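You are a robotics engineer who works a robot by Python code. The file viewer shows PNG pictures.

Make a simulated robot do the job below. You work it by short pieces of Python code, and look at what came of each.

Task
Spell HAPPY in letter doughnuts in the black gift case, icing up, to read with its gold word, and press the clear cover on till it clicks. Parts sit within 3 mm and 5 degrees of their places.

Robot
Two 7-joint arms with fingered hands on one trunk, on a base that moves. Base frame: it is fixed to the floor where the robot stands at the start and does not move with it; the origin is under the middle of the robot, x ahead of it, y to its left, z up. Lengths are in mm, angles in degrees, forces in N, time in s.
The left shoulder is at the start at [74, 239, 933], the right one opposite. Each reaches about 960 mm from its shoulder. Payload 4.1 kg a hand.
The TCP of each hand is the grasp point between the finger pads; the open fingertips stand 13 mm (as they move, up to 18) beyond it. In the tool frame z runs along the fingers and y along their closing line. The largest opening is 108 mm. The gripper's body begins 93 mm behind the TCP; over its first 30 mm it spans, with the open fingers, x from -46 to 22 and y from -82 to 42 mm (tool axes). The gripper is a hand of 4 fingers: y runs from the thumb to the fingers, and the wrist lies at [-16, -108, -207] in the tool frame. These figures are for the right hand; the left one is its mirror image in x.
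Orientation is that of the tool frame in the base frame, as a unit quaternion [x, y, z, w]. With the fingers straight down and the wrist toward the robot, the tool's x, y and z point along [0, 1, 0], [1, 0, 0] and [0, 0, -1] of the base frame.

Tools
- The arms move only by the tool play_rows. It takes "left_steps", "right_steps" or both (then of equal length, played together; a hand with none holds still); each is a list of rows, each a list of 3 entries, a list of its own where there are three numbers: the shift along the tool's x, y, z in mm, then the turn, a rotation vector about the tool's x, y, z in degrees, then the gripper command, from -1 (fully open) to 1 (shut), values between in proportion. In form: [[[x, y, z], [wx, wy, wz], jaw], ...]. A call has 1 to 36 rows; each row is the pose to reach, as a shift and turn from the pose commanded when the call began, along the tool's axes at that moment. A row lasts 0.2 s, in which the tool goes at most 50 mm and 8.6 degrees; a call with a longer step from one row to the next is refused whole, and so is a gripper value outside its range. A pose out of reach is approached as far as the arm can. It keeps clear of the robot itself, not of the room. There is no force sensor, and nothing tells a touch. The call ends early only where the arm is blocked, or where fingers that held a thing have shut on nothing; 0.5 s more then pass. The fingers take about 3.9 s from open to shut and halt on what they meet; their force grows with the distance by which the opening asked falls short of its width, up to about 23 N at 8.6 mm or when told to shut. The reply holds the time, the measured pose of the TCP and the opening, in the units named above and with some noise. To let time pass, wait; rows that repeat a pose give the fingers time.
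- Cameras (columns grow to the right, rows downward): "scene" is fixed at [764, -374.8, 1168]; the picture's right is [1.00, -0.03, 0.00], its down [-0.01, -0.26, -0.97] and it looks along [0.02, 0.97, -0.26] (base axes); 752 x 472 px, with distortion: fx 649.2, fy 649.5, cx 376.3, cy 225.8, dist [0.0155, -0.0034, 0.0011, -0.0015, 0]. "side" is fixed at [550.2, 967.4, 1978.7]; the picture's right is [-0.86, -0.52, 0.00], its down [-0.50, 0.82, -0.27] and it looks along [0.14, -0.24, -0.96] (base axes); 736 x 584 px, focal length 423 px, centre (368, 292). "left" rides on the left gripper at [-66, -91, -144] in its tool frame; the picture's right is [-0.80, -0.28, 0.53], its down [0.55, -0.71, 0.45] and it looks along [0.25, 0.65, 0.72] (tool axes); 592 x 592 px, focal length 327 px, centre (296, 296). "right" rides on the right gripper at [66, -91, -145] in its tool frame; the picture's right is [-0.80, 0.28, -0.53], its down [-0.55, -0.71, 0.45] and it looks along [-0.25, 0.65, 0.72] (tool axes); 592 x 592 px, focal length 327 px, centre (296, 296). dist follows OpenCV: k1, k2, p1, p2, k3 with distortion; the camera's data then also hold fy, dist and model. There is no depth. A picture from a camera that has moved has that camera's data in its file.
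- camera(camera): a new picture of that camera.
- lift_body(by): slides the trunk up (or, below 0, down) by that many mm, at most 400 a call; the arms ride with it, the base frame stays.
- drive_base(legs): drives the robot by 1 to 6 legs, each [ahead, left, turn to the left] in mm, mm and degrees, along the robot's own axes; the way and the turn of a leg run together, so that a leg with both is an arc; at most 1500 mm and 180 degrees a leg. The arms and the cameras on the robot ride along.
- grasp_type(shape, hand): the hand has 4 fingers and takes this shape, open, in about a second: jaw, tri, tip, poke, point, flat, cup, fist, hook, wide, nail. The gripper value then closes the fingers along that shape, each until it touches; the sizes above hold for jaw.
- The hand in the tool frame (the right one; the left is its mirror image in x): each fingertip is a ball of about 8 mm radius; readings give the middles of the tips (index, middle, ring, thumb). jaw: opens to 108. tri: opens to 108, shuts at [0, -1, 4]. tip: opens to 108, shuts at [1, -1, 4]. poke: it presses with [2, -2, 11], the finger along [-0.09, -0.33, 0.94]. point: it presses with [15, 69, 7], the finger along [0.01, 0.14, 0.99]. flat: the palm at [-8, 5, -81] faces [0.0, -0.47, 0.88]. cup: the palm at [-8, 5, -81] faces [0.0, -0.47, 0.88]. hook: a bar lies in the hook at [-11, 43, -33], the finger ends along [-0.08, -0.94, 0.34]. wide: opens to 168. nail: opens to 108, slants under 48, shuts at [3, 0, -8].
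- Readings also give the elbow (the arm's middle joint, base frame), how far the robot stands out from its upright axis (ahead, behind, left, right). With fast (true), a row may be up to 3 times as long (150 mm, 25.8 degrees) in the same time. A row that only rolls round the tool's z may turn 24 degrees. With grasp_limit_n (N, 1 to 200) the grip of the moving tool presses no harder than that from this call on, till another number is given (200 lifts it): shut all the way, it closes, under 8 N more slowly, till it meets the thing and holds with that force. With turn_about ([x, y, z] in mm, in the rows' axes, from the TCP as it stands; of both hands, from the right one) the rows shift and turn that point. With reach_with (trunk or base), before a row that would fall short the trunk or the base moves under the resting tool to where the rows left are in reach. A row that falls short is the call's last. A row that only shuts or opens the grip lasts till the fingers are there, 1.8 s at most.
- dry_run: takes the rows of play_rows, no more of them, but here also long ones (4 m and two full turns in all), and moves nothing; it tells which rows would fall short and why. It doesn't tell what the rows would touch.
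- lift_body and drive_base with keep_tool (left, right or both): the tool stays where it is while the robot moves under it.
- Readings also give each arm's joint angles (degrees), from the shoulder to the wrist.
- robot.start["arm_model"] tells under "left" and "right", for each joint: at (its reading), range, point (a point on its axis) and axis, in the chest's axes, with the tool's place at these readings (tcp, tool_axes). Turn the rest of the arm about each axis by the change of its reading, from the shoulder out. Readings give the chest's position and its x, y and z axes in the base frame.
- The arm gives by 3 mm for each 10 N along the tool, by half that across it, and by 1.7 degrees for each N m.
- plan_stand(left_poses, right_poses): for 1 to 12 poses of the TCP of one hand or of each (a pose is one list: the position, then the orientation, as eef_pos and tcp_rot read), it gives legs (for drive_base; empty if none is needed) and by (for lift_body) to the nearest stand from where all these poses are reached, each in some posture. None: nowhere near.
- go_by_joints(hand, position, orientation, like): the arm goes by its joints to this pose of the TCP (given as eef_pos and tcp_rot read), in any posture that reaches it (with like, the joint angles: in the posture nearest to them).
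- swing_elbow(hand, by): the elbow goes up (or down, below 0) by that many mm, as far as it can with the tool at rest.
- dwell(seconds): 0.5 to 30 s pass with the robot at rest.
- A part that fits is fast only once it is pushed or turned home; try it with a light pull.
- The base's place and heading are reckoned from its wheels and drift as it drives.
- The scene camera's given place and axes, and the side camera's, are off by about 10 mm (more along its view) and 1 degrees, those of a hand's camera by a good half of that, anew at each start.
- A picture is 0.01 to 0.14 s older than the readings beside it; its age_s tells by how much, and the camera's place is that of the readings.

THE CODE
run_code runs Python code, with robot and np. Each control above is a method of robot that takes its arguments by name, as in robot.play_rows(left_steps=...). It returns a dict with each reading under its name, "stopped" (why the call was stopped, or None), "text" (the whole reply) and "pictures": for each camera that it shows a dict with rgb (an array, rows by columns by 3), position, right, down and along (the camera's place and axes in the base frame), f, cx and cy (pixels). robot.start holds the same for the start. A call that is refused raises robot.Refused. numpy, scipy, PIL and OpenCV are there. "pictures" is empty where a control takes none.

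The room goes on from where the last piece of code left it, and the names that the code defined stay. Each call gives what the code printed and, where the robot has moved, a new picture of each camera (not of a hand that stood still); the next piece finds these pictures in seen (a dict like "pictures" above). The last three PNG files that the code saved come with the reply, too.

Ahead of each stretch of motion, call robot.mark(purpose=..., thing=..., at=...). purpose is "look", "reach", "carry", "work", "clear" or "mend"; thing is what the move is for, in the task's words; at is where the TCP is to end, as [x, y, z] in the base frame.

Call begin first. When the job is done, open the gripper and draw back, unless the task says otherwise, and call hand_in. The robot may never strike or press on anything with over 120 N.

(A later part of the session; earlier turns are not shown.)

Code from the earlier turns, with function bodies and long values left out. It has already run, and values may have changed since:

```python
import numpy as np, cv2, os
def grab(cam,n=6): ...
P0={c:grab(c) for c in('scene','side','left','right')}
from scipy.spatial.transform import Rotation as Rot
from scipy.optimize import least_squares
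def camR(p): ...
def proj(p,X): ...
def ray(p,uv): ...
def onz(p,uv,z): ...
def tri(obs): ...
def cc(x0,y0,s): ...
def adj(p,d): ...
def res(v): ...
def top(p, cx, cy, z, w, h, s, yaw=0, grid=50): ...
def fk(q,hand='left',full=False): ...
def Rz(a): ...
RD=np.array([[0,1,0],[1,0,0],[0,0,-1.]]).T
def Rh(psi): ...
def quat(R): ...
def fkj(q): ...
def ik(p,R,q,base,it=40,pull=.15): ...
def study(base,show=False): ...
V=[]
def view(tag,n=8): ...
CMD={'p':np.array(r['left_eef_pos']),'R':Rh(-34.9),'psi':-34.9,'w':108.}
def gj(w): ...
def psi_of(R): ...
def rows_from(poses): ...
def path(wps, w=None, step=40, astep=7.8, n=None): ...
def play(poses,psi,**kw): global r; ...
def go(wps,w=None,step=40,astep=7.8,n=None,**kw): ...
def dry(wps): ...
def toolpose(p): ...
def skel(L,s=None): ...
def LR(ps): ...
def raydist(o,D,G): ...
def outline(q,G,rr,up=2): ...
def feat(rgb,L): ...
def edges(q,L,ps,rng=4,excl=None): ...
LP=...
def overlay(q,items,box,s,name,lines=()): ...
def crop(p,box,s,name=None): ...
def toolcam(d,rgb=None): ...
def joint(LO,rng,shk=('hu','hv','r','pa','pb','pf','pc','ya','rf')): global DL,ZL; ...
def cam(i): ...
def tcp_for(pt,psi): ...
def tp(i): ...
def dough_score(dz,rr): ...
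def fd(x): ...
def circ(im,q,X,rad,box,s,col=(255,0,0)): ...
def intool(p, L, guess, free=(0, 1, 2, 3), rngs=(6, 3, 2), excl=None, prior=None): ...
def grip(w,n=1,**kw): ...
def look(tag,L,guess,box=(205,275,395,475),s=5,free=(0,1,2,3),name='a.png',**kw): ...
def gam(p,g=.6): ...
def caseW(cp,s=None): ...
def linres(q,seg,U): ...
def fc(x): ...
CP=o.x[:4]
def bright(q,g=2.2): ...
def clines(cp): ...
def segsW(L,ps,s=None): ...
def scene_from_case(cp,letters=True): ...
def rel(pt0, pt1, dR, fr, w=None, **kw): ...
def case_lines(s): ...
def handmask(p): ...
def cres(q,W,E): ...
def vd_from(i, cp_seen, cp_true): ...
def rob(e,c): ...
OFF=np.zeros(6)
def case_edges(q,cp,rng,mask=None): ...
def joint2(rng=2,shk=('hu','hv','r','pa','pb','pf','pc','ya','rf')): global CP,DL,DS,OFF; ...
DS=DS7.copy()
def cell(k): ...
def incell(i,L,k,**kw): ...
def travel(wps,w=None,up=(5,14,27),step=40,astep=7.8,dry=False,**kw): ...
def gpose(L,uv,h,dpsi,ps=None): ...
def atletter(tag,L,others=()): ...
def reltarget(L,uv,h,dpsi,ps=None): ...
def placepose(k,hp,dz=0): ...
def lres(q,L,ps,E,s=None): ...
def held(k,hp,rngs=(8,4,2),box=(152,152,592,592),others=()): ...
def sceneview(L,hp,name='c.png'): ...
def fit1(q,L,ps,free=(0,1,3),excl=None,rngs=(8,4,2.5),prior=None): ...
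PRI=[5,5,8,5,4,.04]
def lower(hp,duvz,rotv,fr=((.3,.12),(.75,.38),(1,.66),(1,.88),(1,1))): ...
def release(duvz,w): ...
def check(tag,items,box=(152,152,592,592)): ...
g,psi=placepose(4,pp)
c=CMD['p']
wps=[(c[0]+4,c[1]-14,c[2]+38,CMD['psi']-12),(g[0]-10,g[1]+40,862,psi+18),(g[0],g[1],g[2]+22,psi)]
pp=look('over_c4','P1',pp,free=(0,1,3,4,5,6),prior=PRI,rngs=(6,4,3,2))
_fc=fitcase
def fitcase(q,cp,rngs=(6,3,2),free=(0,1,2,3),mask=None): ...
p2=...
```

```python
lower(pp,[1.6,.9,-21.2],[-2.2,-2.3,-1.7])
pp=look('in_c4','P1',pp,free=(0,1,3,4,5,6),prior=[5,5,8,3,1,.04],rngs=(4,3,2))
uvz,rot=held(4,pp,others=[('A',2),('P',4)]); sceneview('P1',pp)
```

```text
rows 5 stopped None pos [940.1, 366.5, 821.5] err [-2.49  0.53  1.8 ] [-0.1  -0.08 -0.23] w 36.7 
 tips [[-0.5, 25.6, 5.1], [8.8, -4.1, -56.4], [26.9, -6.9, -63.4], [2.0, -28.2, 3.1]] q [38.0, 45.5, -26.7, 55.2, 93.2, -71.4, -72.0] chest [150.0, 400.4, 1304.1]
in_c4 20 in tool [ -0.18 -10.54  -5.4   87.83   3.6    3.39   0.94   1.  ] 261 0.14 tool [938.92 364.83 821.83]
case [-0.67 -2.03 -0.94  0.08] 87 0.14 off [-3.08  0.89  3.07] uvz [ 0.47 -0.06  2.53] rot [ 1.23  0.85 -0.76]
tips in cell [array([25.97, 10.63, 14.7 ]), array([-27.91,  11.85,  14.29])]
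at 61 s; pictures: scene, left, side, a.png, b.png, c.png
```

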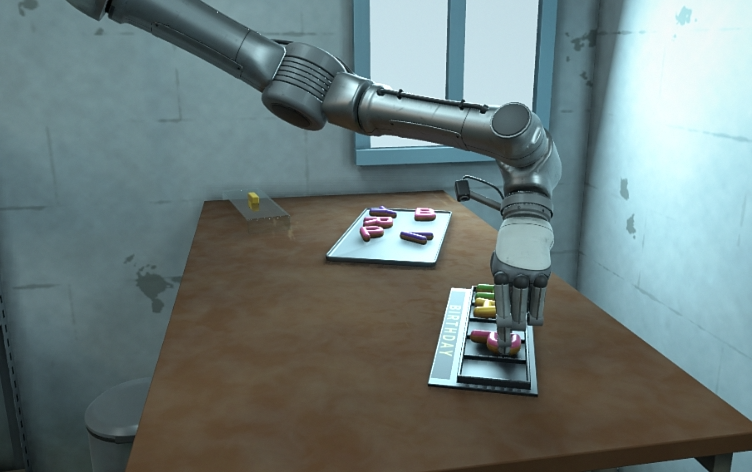

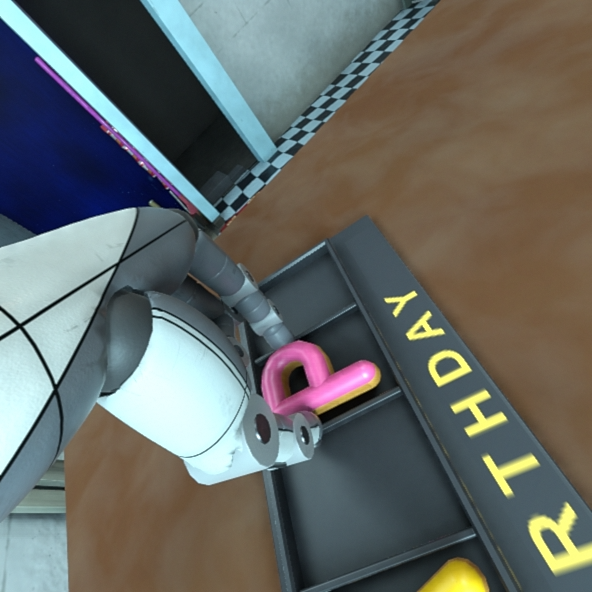

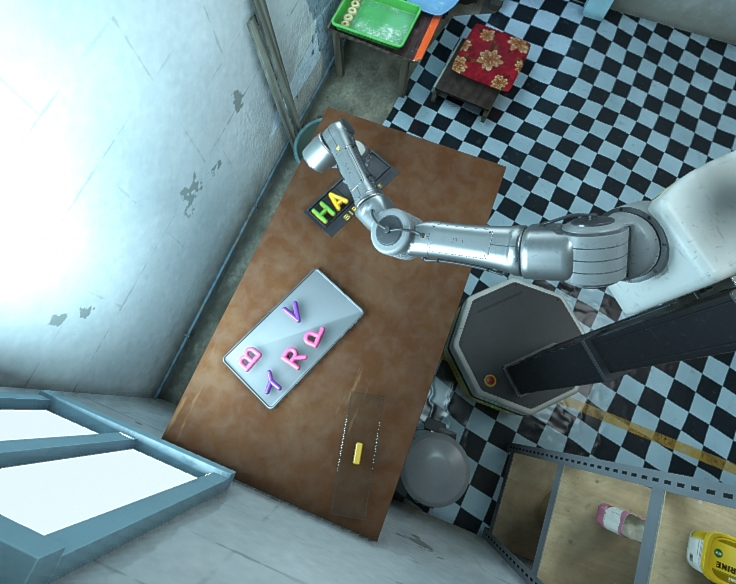

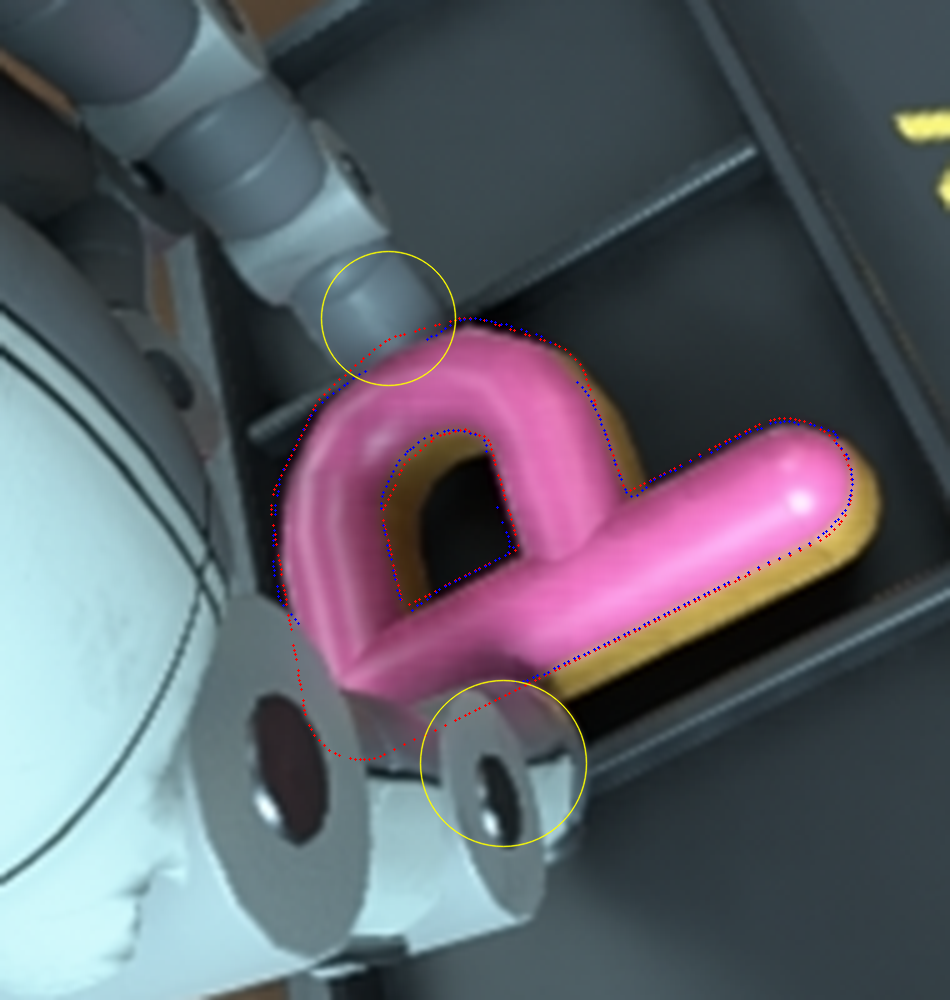

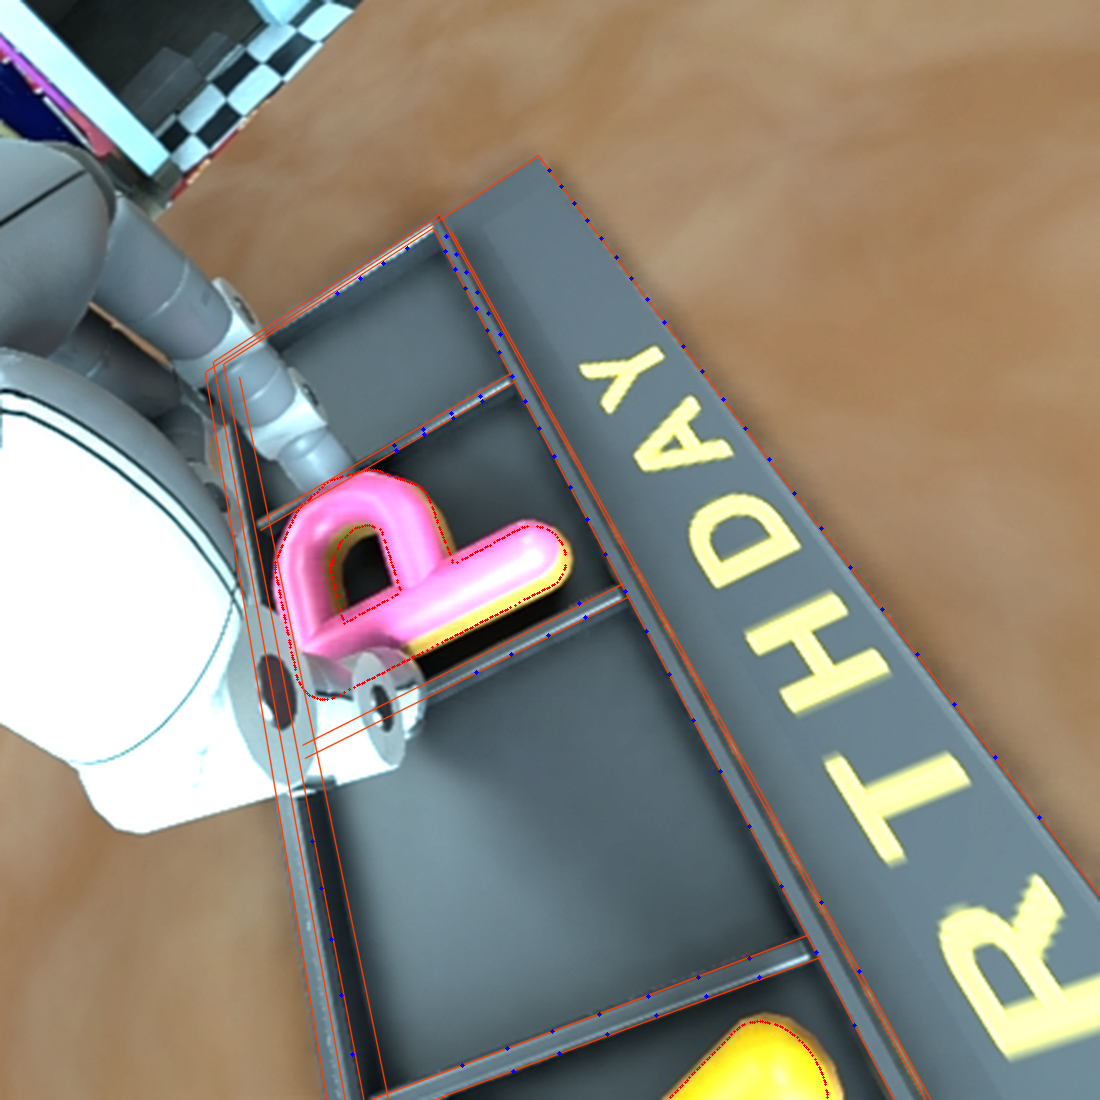

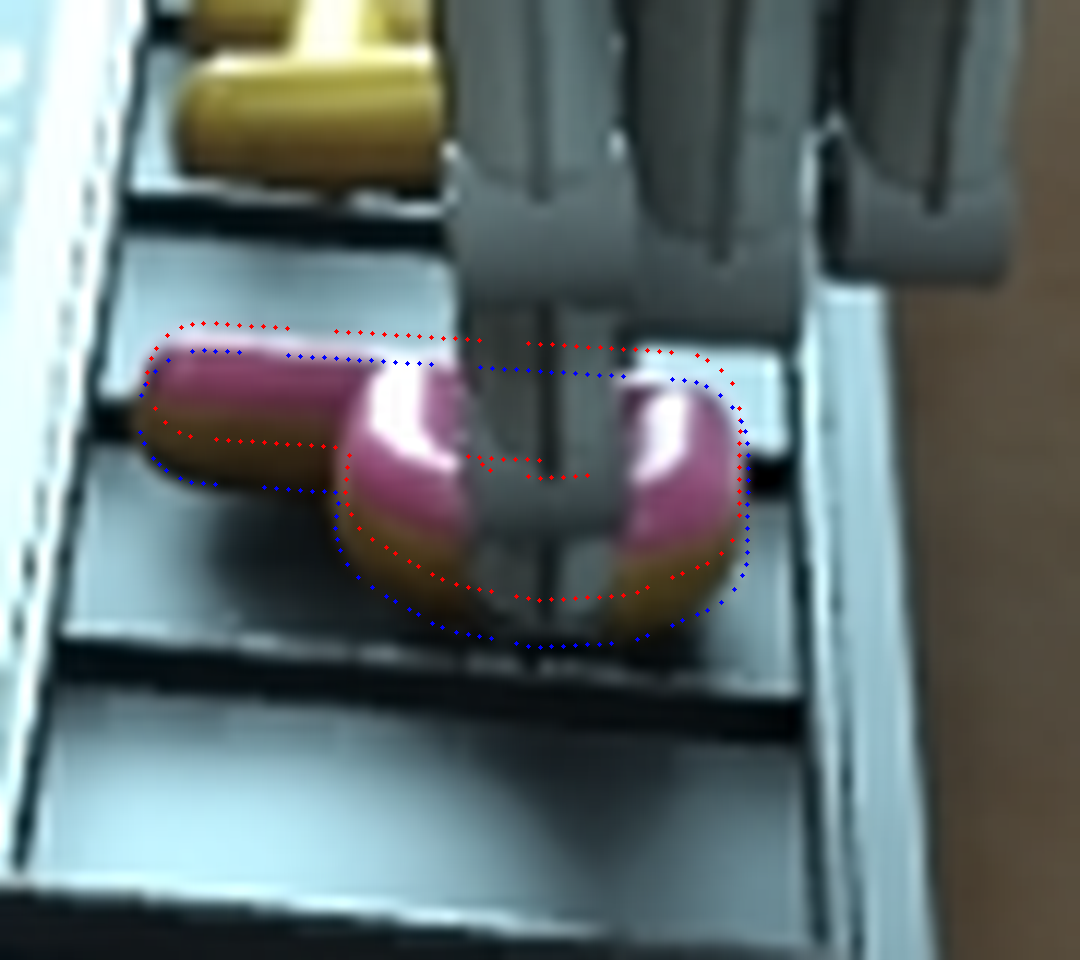

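```python
release([0,0,0],55)
check('rel_P1',[('A',2),('P',4)])
```

```text
rows 1 stopped None pos [939.9, 365.5, 820.0] err [-2.69 -0.47  0.3 ] [-0.19  0.16 -0.23] w 58.4 
 tips [[-0.3, 34.7, 4.8], [8.7, -4.6, -51.4], [27.4, -7.6, -59.6], [2.7, -36.0, 2.9]] q [38.0, 45.5, -26.7, 55.2, 93.1, -71.3, -72.1] chest [150.5, 399.2, 1302.9]
case [ 0.34 -1.2  -0.13  0.1 ] 86 0.13 | A uvz [0.68 0.15 0.  ] yaw -1.5 69 0.08
case [0.39 1.81 0.71 0.05] 82 0.21 | P uvz [1.27 0.63 0.  ] yaw -1.39 329 0.31
tips in case [array([36.64, 10.85, 12.73]), array([-34.12,  12.2 ,  11.66])]
at 63 s; pictures: scene, left, side, b.png
```

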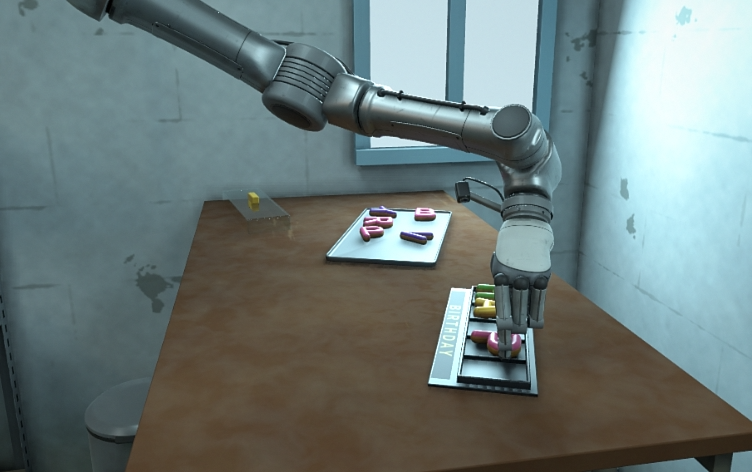

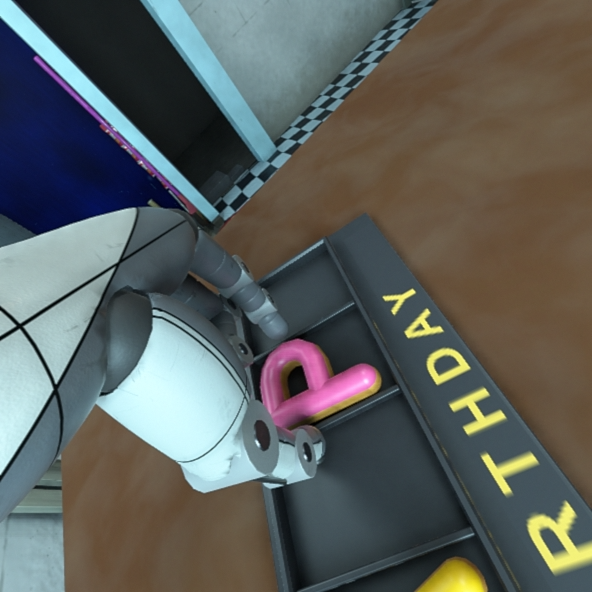

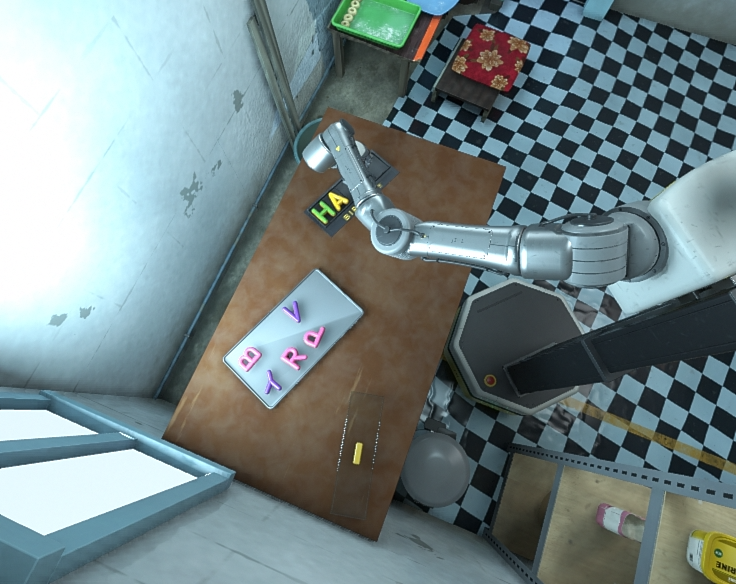

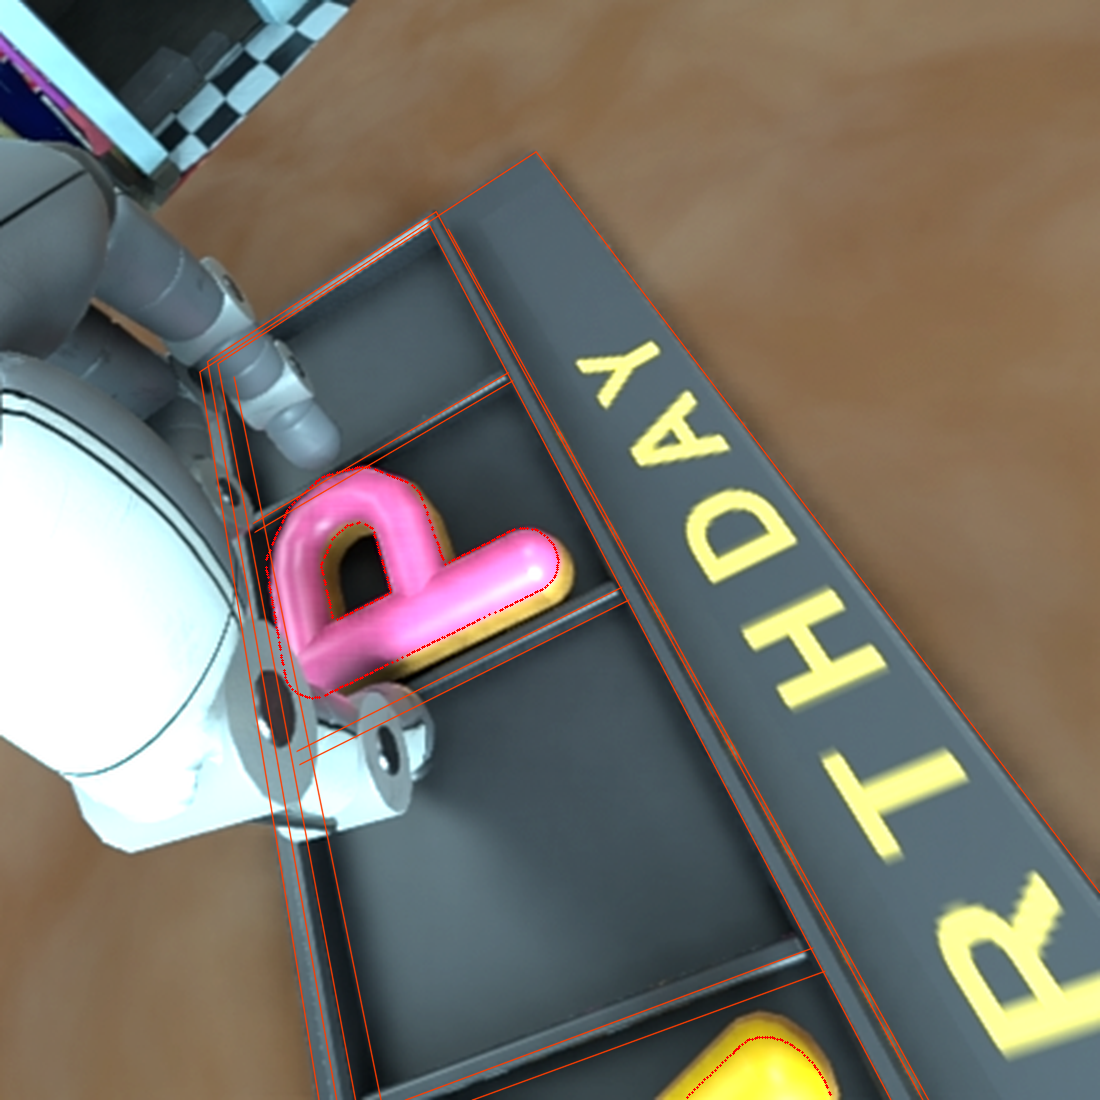

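```python
def fitcase(q,cp,rngs=(6,3,2),free=(0,1,2,3),mask=None):
    best=None
    for d in([0,0,0],[2.5,0,0],[-2.5,0,0],[0,2.5,0],[0,-2.5,0]):
        c=np.array(cp,float); c[:3]+=LR(cp)@d; o=_fc(q,c,(6,4,3,2),free,mask)
        sc_=np.sum(np.exp(-(cres(q,caseW(o[0]),o[1])/.8)**2))
        if best is None or sc_>best[0]: best=(sc_,o)
    return best[1]
incell(-1,'P',4)
def rows_from(poses):
    out=[];pv=np.zeros(3)
    for p,R,w in poses:
        rv=Rot.from_matrix(CMD['R'].T@R).as_rotvec(degrees=True); n=np.linalg.norm(rv)
        if n>90:
            alt=rv*(1-360/n)
            if np.linalg.norm(alt-pv)<np.linalg.norm(rv-pv): rv=alt
        pv=rv; out.append([[float(x) for x in CMD['R'].T@(p-CMD['p'])],[float(x) for x in rv],gj(w)])
    return out
def travel(wps,w=None,up=(5,14,27),step=40,astep=7.8,dry=False,tilt=(0,0,0),**kw):
    sv=dict(CMD); c=CMD['p'].copy(); lift=[(c+[0,0,z],CMD['R'],CMD['w']) for z in up]
    if up: CMD['p']=c+[0,0,up[-1]]
    ps,psi=path(wps,w,step,astep); CMD.update(sv)
    tv=Rot.from_matrix(Rh(CMD['psi']).T@CMD['R']).as_rotvec(); n=len(ps); t1=np.radians(tilt)
    ps=[(p,R@Rot.from_rotvec(tv+(t1-tv)*(i+1)/n).as_matrix(),w_) for i,(p,R,w_) in enumerate(ps)]
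    t=robot.dry_run(left_steps=rows_from(lift+ps))['text']
    if dry or 'every row is in reach' not in t:
        print(len(lift+ps),t)
        if dry: return
        raise RuntimeError('not in reach')
    return play(lift+ps,psi,**kw)
TILT=(-5,0,0); RT=Rot.from_rotvec(TILT,degrees=True).as_matrix()
print('index, thumb heights',(Rh(0)@RT@[0,26,4.5])[2],(Rh(0)@RT@[0,-28,3])[2])
psi=LP['P2'][3]+3; g=LP['P2'][:3]+LR(LP['P2'])@[2.8,11,12.7-11.2]-Rh(psi)@RT@[0,-.8,3.7]-[-1.8,.8,.9]; print(g,psi)
c=CMD['p']; wps=[(c[0]-8,c[1]+18,c[2]+45,CMD['psi']+11),(g[0]+10,g[1]-30,864,psi-14),(g[0],g[1],g[2]+22,psi)]
robot.mark(purpose='reach',thing='letter doughnut P',at=[float(x) for x in g])
travel(wps,w=52,tilt=TILT)
pp=atletter('pre_P2','P2',['V','R'])
```

```text
case [0.   0.   0.01 0.  ] 83 0.22 | P uvz [1.24 0.54 0.  ] yaw -1.62 338 0.29
index, thumb heights -2.216826829973743 -5.4289448912096665
[786.69 879.18 819.76] 101.84275034444438
rows 31 stopped None pos [785.0, 879.4, 842.9] err [-1.69  0.22  1.14] [-0.19  0.27 -0.11] w 52.0 
 tips [[-0.4, 32.8, 4.6], [10.5, -3.3, -50.7], [27.4, -7.6, -59.6], [2.8, -34.4, 2.6]] q [-5.1, 32.7, 26.8, 86.7, -9.7, -109.0, 101.1] chest [149.7, 400.4, 1302.3]
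22 P2 [782.36 868.41 815.41  99.58] [-1.55  0.2   0.    0.74] 246 0.17
22 V [864.05 844.63 815.41 -27.09] [-1.33  0.    0.    0.1 ] 519 0.07
22 R [793.48 949.44 815.41  -2.01] [-1.54  0.43  0.   -0.43] 275 0.32
at 70 s; pictures: scene, left, side, a.png
```

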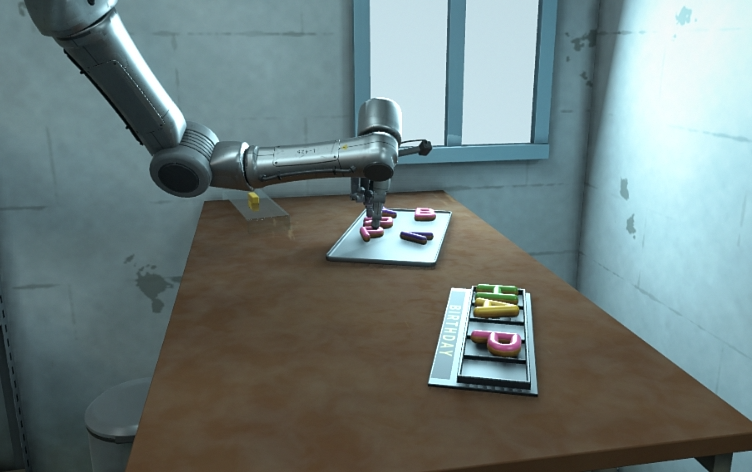

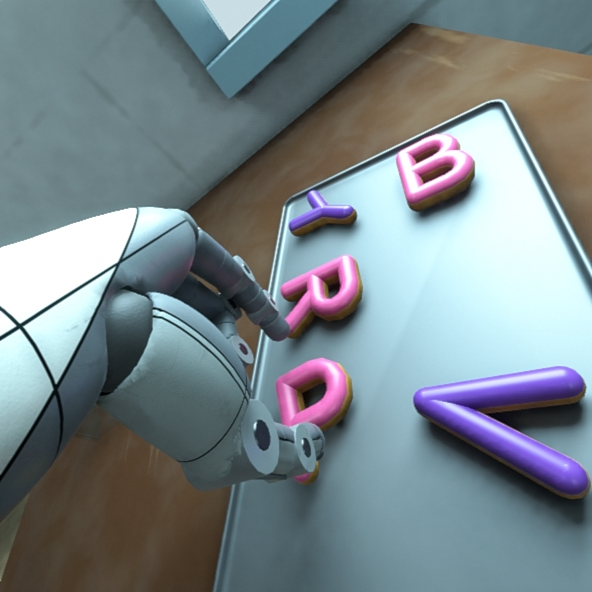

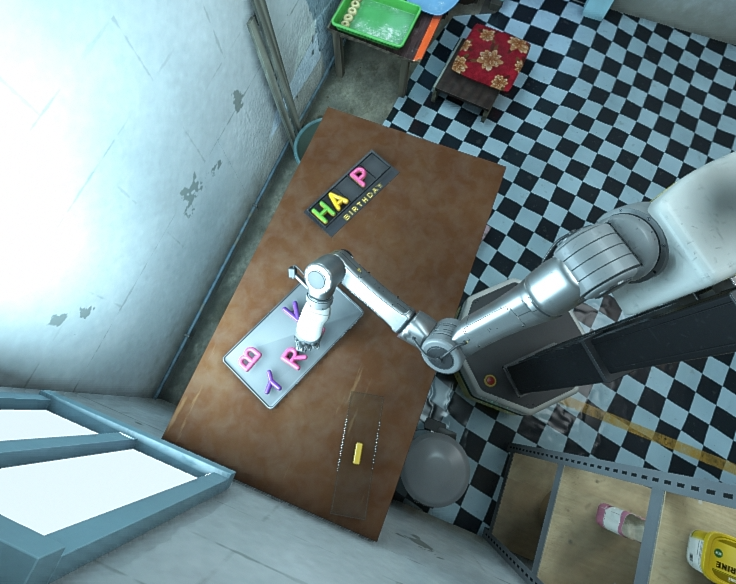

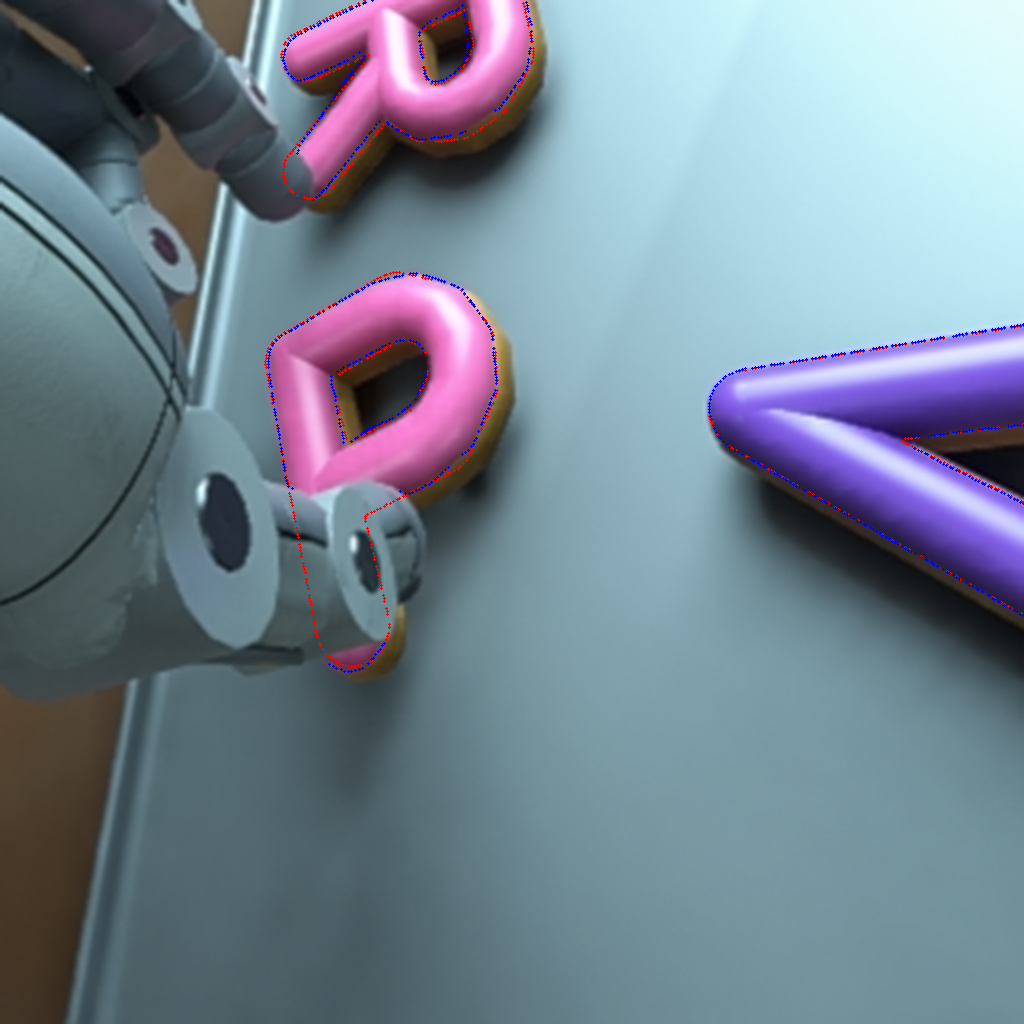

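```python
a,R=tp(-1)
print(fit1(cam(-1),'V',LP['V'],free=(0,1,2,3),rngs=(5,3,2))[0])
g=pp[:3]+LR(np.r_[pp[:3],99.2])@[2.6,11,12.7-11.2]-R@[0,-.8,3.7]; d=g-a; print(d,a-CMD['p'])
py,E,e=fit1(cam(-1),'Y',[812,1034,815.4,138],rngs=(8,6,4,3,2)); print(py,len(E),e); LP['Y']=py+[1.45,-.2,0,0]
overlay(cam(-1),[('Y',py,E)],(275,175,375,255),8,'b.png')
assert np.linalg.norm(d[:2])<4 and abs(d[2]+22.5)<2.5
c=CMD['p'].copy(); play([(c+d*[s,s,t],CMD['R'],52) for s,t in((.4,.15),(.9,.5),(1,.85),(1,1))],CMD['psi'])
grip(0,1,grasp_limit_n=2.5)
pp=look('grip_P2','P2',[-11.8,3,-4.3,-3,-5,0,.95,1],free=(0,1,3,4,5,6),prior=PRI,rngs=(5,3,2),box=(205,290,395,490))
```

```text
[864.16 844.27 816.55 -27.1 ]
[ -0.82   0.92 -23.09] [-2.78  0.06  1.99]
[ 811.63 1035.17  815.4   137.36] 126 0.15041066125353042
rows 4 stopped None pos [784.1, 878.6, 819.8] err [-1.77 -1.5   1.13] [-0.2   0.4  -0.33] w 51.6 
 tips [[-0.4, 32.8, 4.6], [10.5, -3.3, -50.7], [27.4, -7.6, -59.6], [2.8, -34.4, 2.6]] q [-5.0, 31.6, 26.1, 83.7, -10.2, -105.8, 102.4] chest [149.2, 399.7, 1302.0]
rows 1 stopped None pos [784.4, 878.5, 819.3] err [-1.47 -1.6   0.63] [-0.2   0.4  -0.33] w 40.3 
 tips [[-0.9, 25.5, 4.0], [8.5, -3.6, -54.2], [27.3, -7.0, -64.2], [2.1, -29.0, 2.8]] q [-5.0, 31.6, 26.1, 83.7, -10.2, -105.7, 102.4] chest [149.6, 399.7, 1301.9]
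grip_P2 23 in tool [-10.75   2.87  -4.3   -0.85  -6.35  -1.45   0.98   1.  ] 206 0.15 tool [782.9  879.88 818.66]
at 72 s; pictures: scene, left, side, b.png, a.png
```

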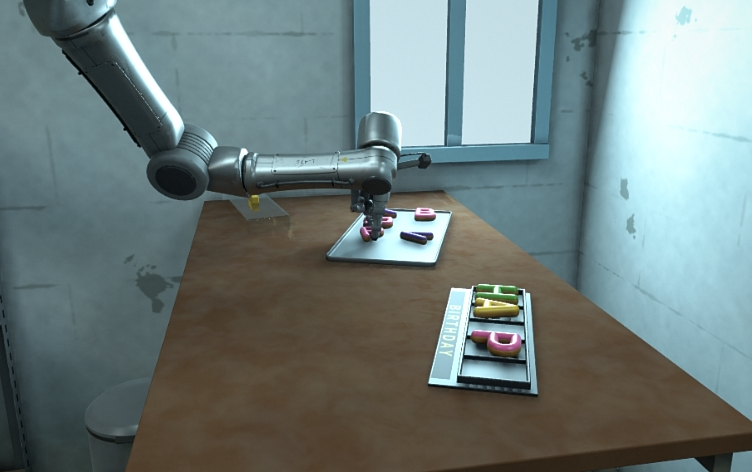

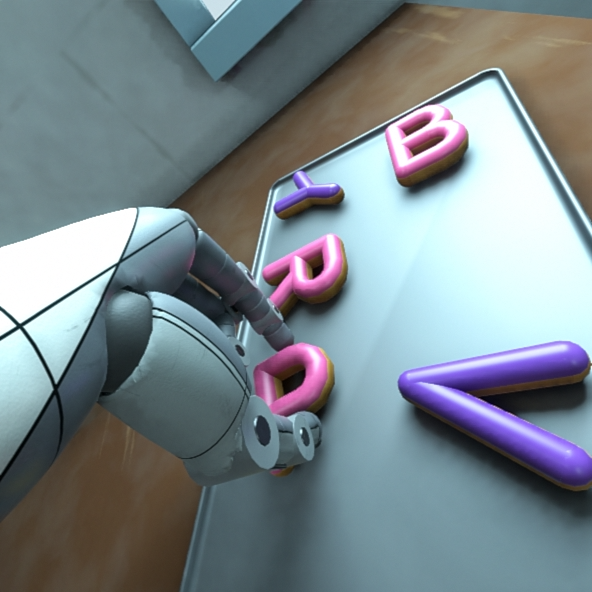

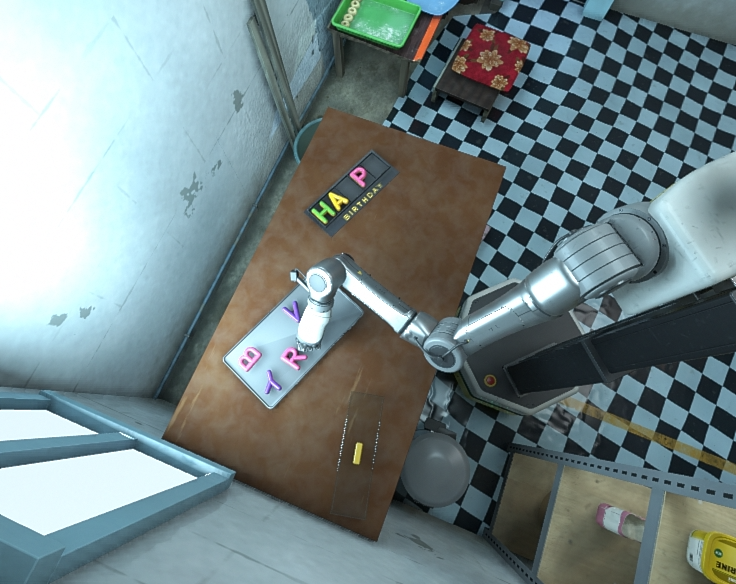

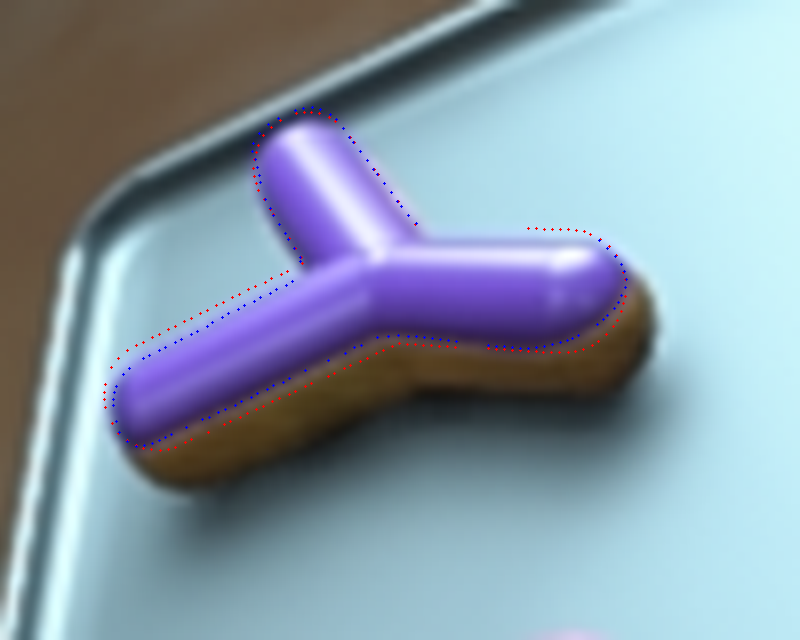

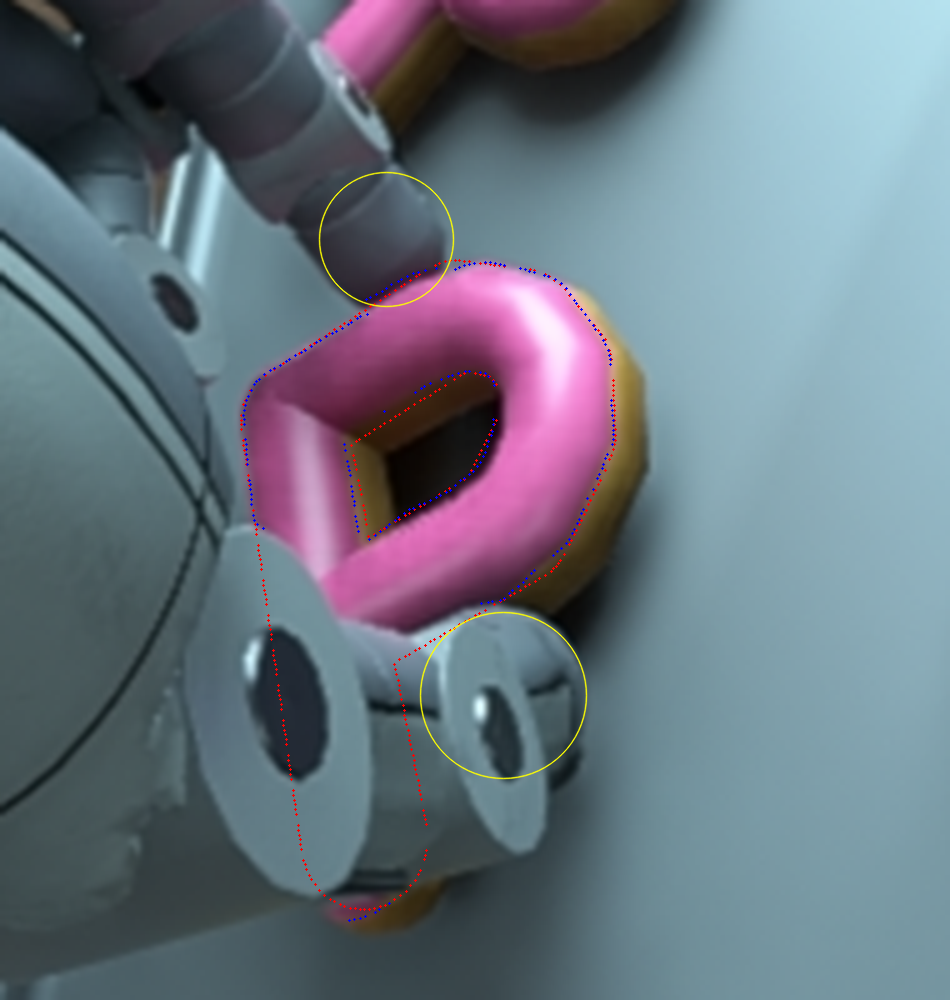

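```python
psi=CP[3]+1.8; g=cell(3)-Rh(psi)@RT@RD.T@pp[:3]-[-1.3,.3,1.3]; print(g,psi)
robot.mark(purpose='carry',thing='letter doughnut P',at=[float(x) for x in g])
c=CMD['p']; wps=[(c[0]+6,c[1]-20,c[2]+40,CMD['psi']-7),(g[0]-14,g[1]+45,862,psi+11),(g[0],g[1],g[2]+24,psi)]
travel(wps,up=(1.5,7,19),tilt=TILT,step=34)
pp=look('over_c3','P2',np.r_[pp[:6],.92,1.02],free=(0,1,3,4,5,6),prior=PRI,rngs=(8,6,4,3,2),box=(205,290,395,490))
uvz,rot=held(3,pp,others=[('H',1),('A',2),('P',4)]); sceneview('P2',pp); incell(-1,'P',4);
```

```text
[952.2  419.33 819.21] -10.677075443718357
rows 20 stopped None pos [950.2, 417.0, 845.5] err [-2.   -2.33  2.29] [0.16 0.26 0.04] w 39.4 
 tips [[-1.5, 24.6, 3.4], [8.8, -4.0, -56.2], [27.3, -7.0, -64.2], [1.1, -27.8, 1.9]] q [13.6, 38.5, -16.5, 91.9, 10.5, -63.8, 48.7] chest [150.3, 399.9, 1302.3]
over_c3 24 in tool [-9.79  3.73 -4.3  -1.89 -6.31 -0.58  0.93  1.02] 226 0.17 tool [950.25 416.11 845.13]
case [ 0.6  -1.66  0.42  0.11] 90 0.35 off [-2.56 -1.58  1.5 ] uvz [ 1.22  0.09 24.32] rot [-1.51 -0.38 -0.1 ]
tips in cell [array([ 5.37, 34.43, 39.29]), array([  4.42, -17.97,  36.4 ])]
case [-0. -0.  0.  0.] 90 0.35 | P uvz [-1.19  0.6   0.  ] yaw -1.39 369 0.32
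at 77 s; pictures: scene, left, side, a.png, b.png, c.png
```

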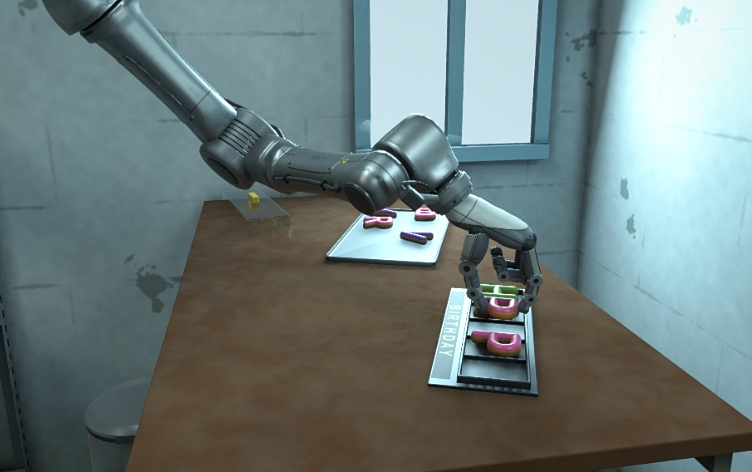

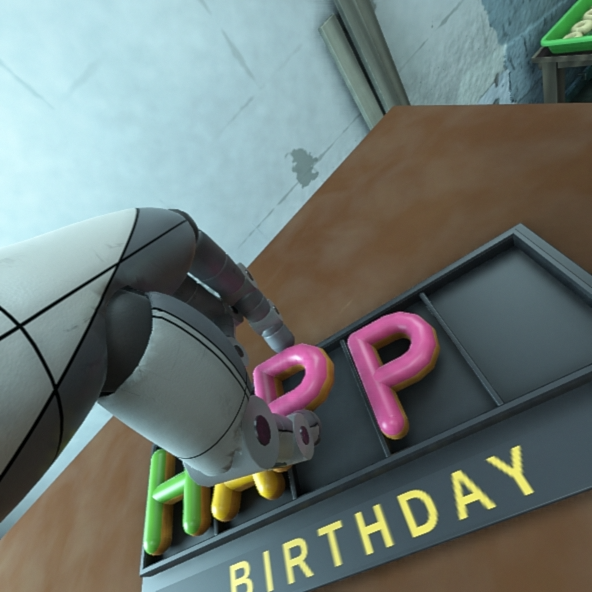

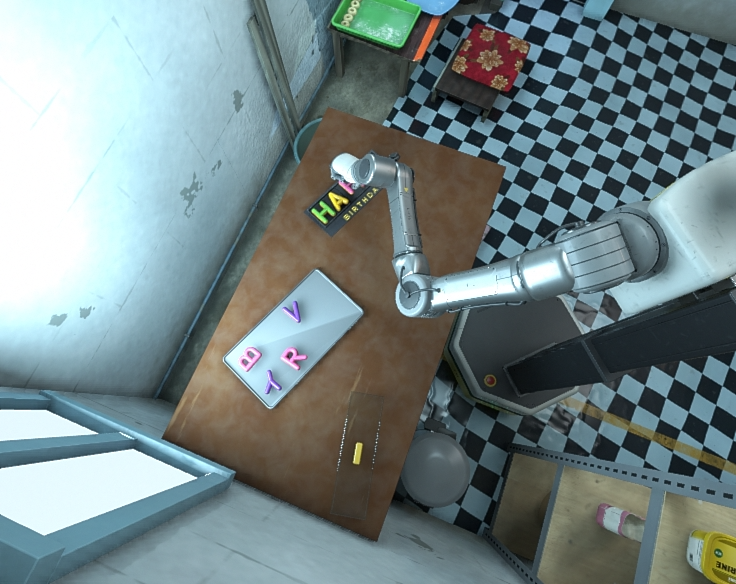

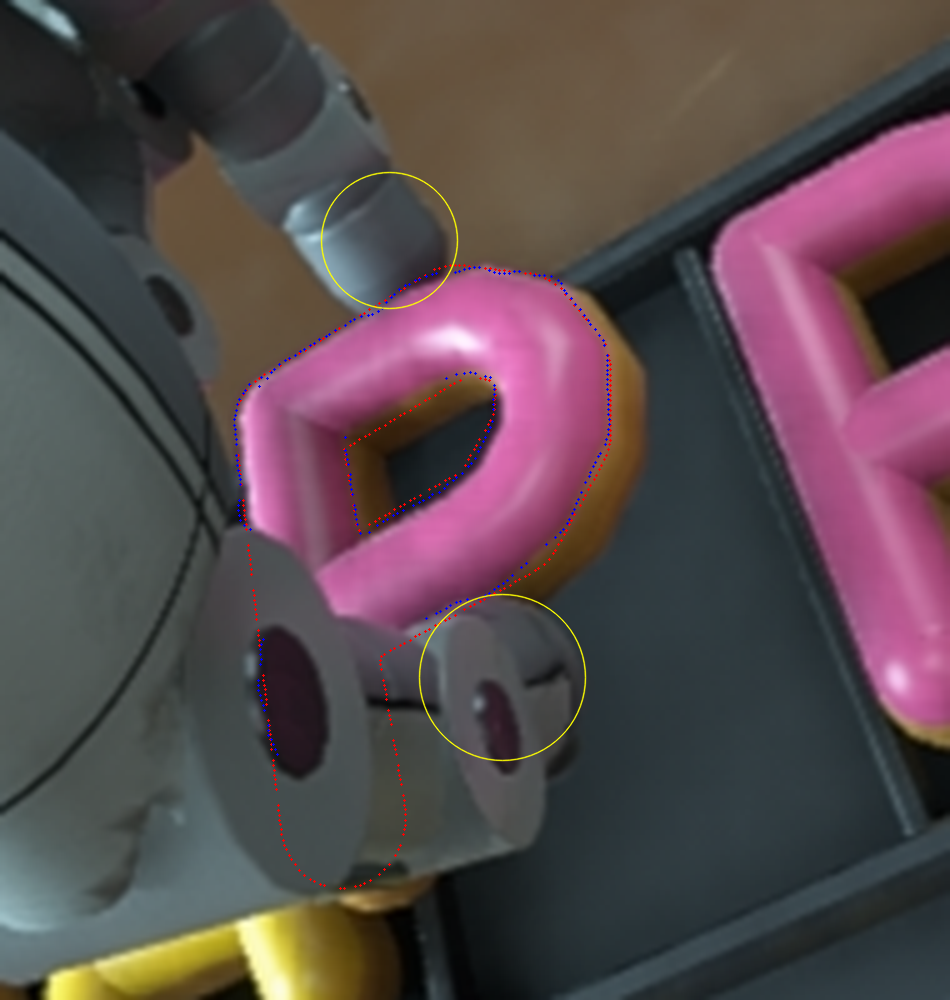

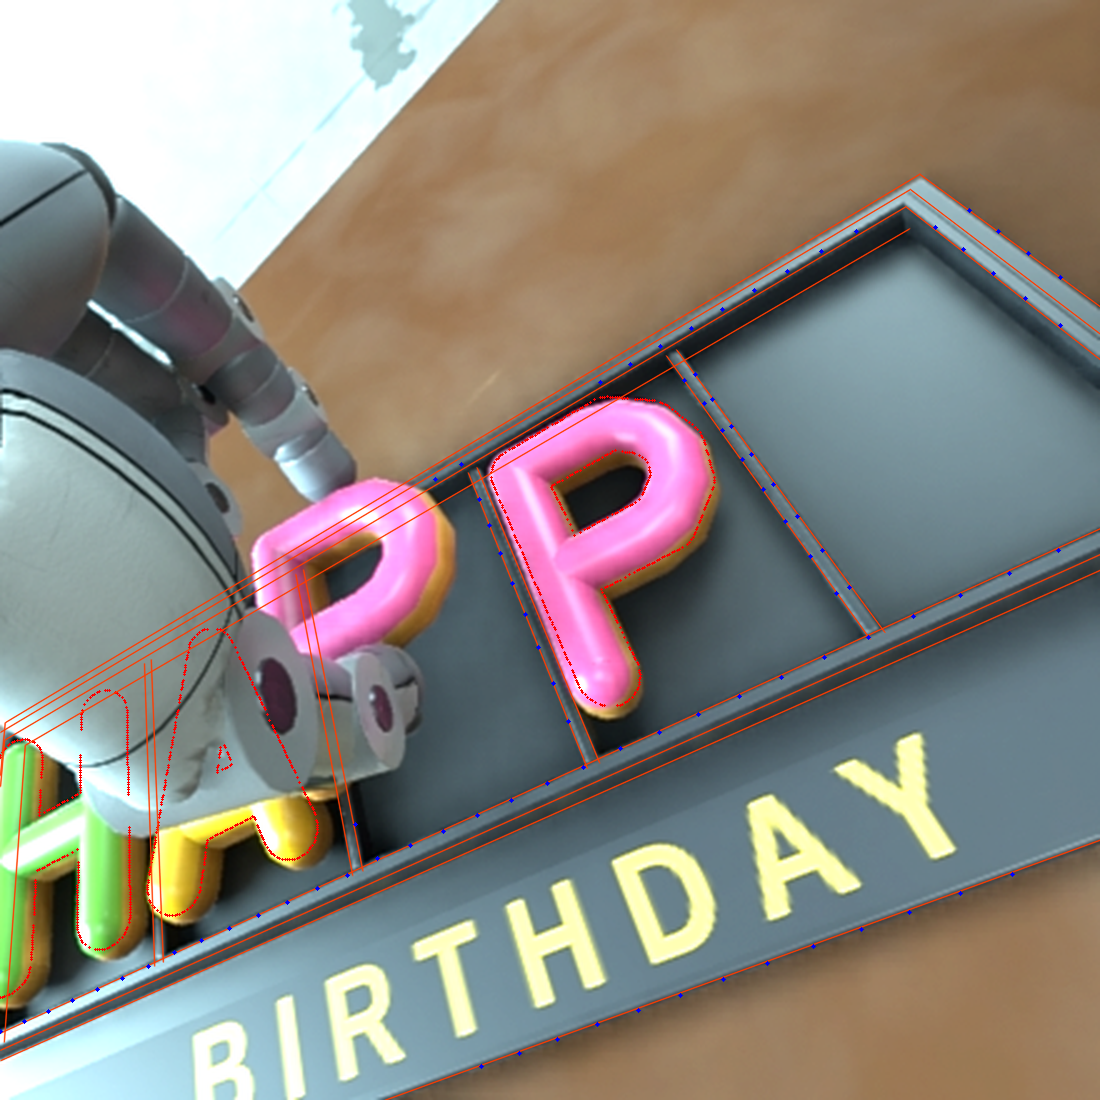

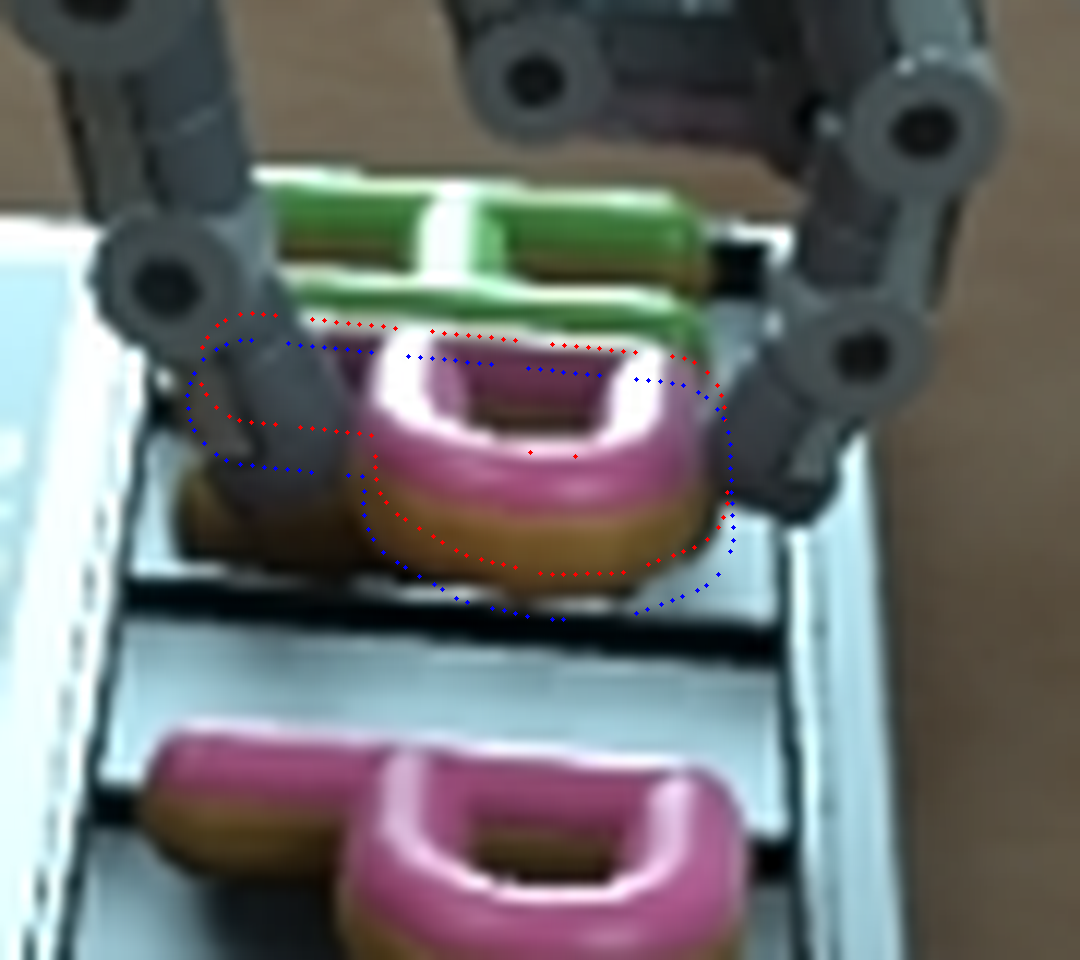

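```python
def fit2(L,hp,dough_pts,top_pts,excl=None):
    a,R=tp(-1); Rl=R@RD.T; qs=adj(P0['scene'],DS); u=proj(qs,a).astype(int); c_=cc(u[0]-45,u[1]-35,12)
    D1=ray(qs,np.array([c_(*x) for x in dough_pts])); D2=ray(qs,np.array([c_(*x) for x in top_pts])); hp=np.array(hp,float)
    for g_ in(4,3):
        _,_,_,q=intool(V[-1],L,hp,free=(0,),rngs=(3,)); E=edges(q,L,hp,g_,excl)
        def f(x):
            G=segsW(L,x[:8])@Rl.T+a
            return np.r_[rob(lres(q,L,x[:8],E)-x[8],.4)*.5,raydist(qs['position'],D1,G-Rl@LR(x)[:,2]*4.2)[0]-6.7,raydist(qs['position'],D2,G)[0]-6.1,(x[7]-1.02)/.02]
        o=least_squares(f,np.r_[hp,0],x_scale='jac'); hp=o.x[:8]
    print(o.x,o.fun[len(E):],'uvz',LR(CP).T@(a+Rl@hp[:3]-cell(3)),Rot.from_matrix(LR(CP).T@Rl@LR(hp)).as_rotvec(degrees=True)); return hp
pp=fit2('P2',pp,[(530,595),(400,570),(660,573),(712,530)],[(350,325),(560,345),(680,360)],excl=[[(240,397),(256,397),(280,420),(280,470),(240,470)]])
sceneview('P2',pp)
```

```text
[-10.44   3.26  -3.28  -5.24  -2.54  -3.95   0.89   1.02  -0.35] [-0.35  1.37 -0.43 -0.06  0.42 -0.31 -0.81  0.08] uvz [ 1.71 -0.63 25.28] [ 2.13 -3.54 -3.59]
at 77 s; pictures: c.png
```

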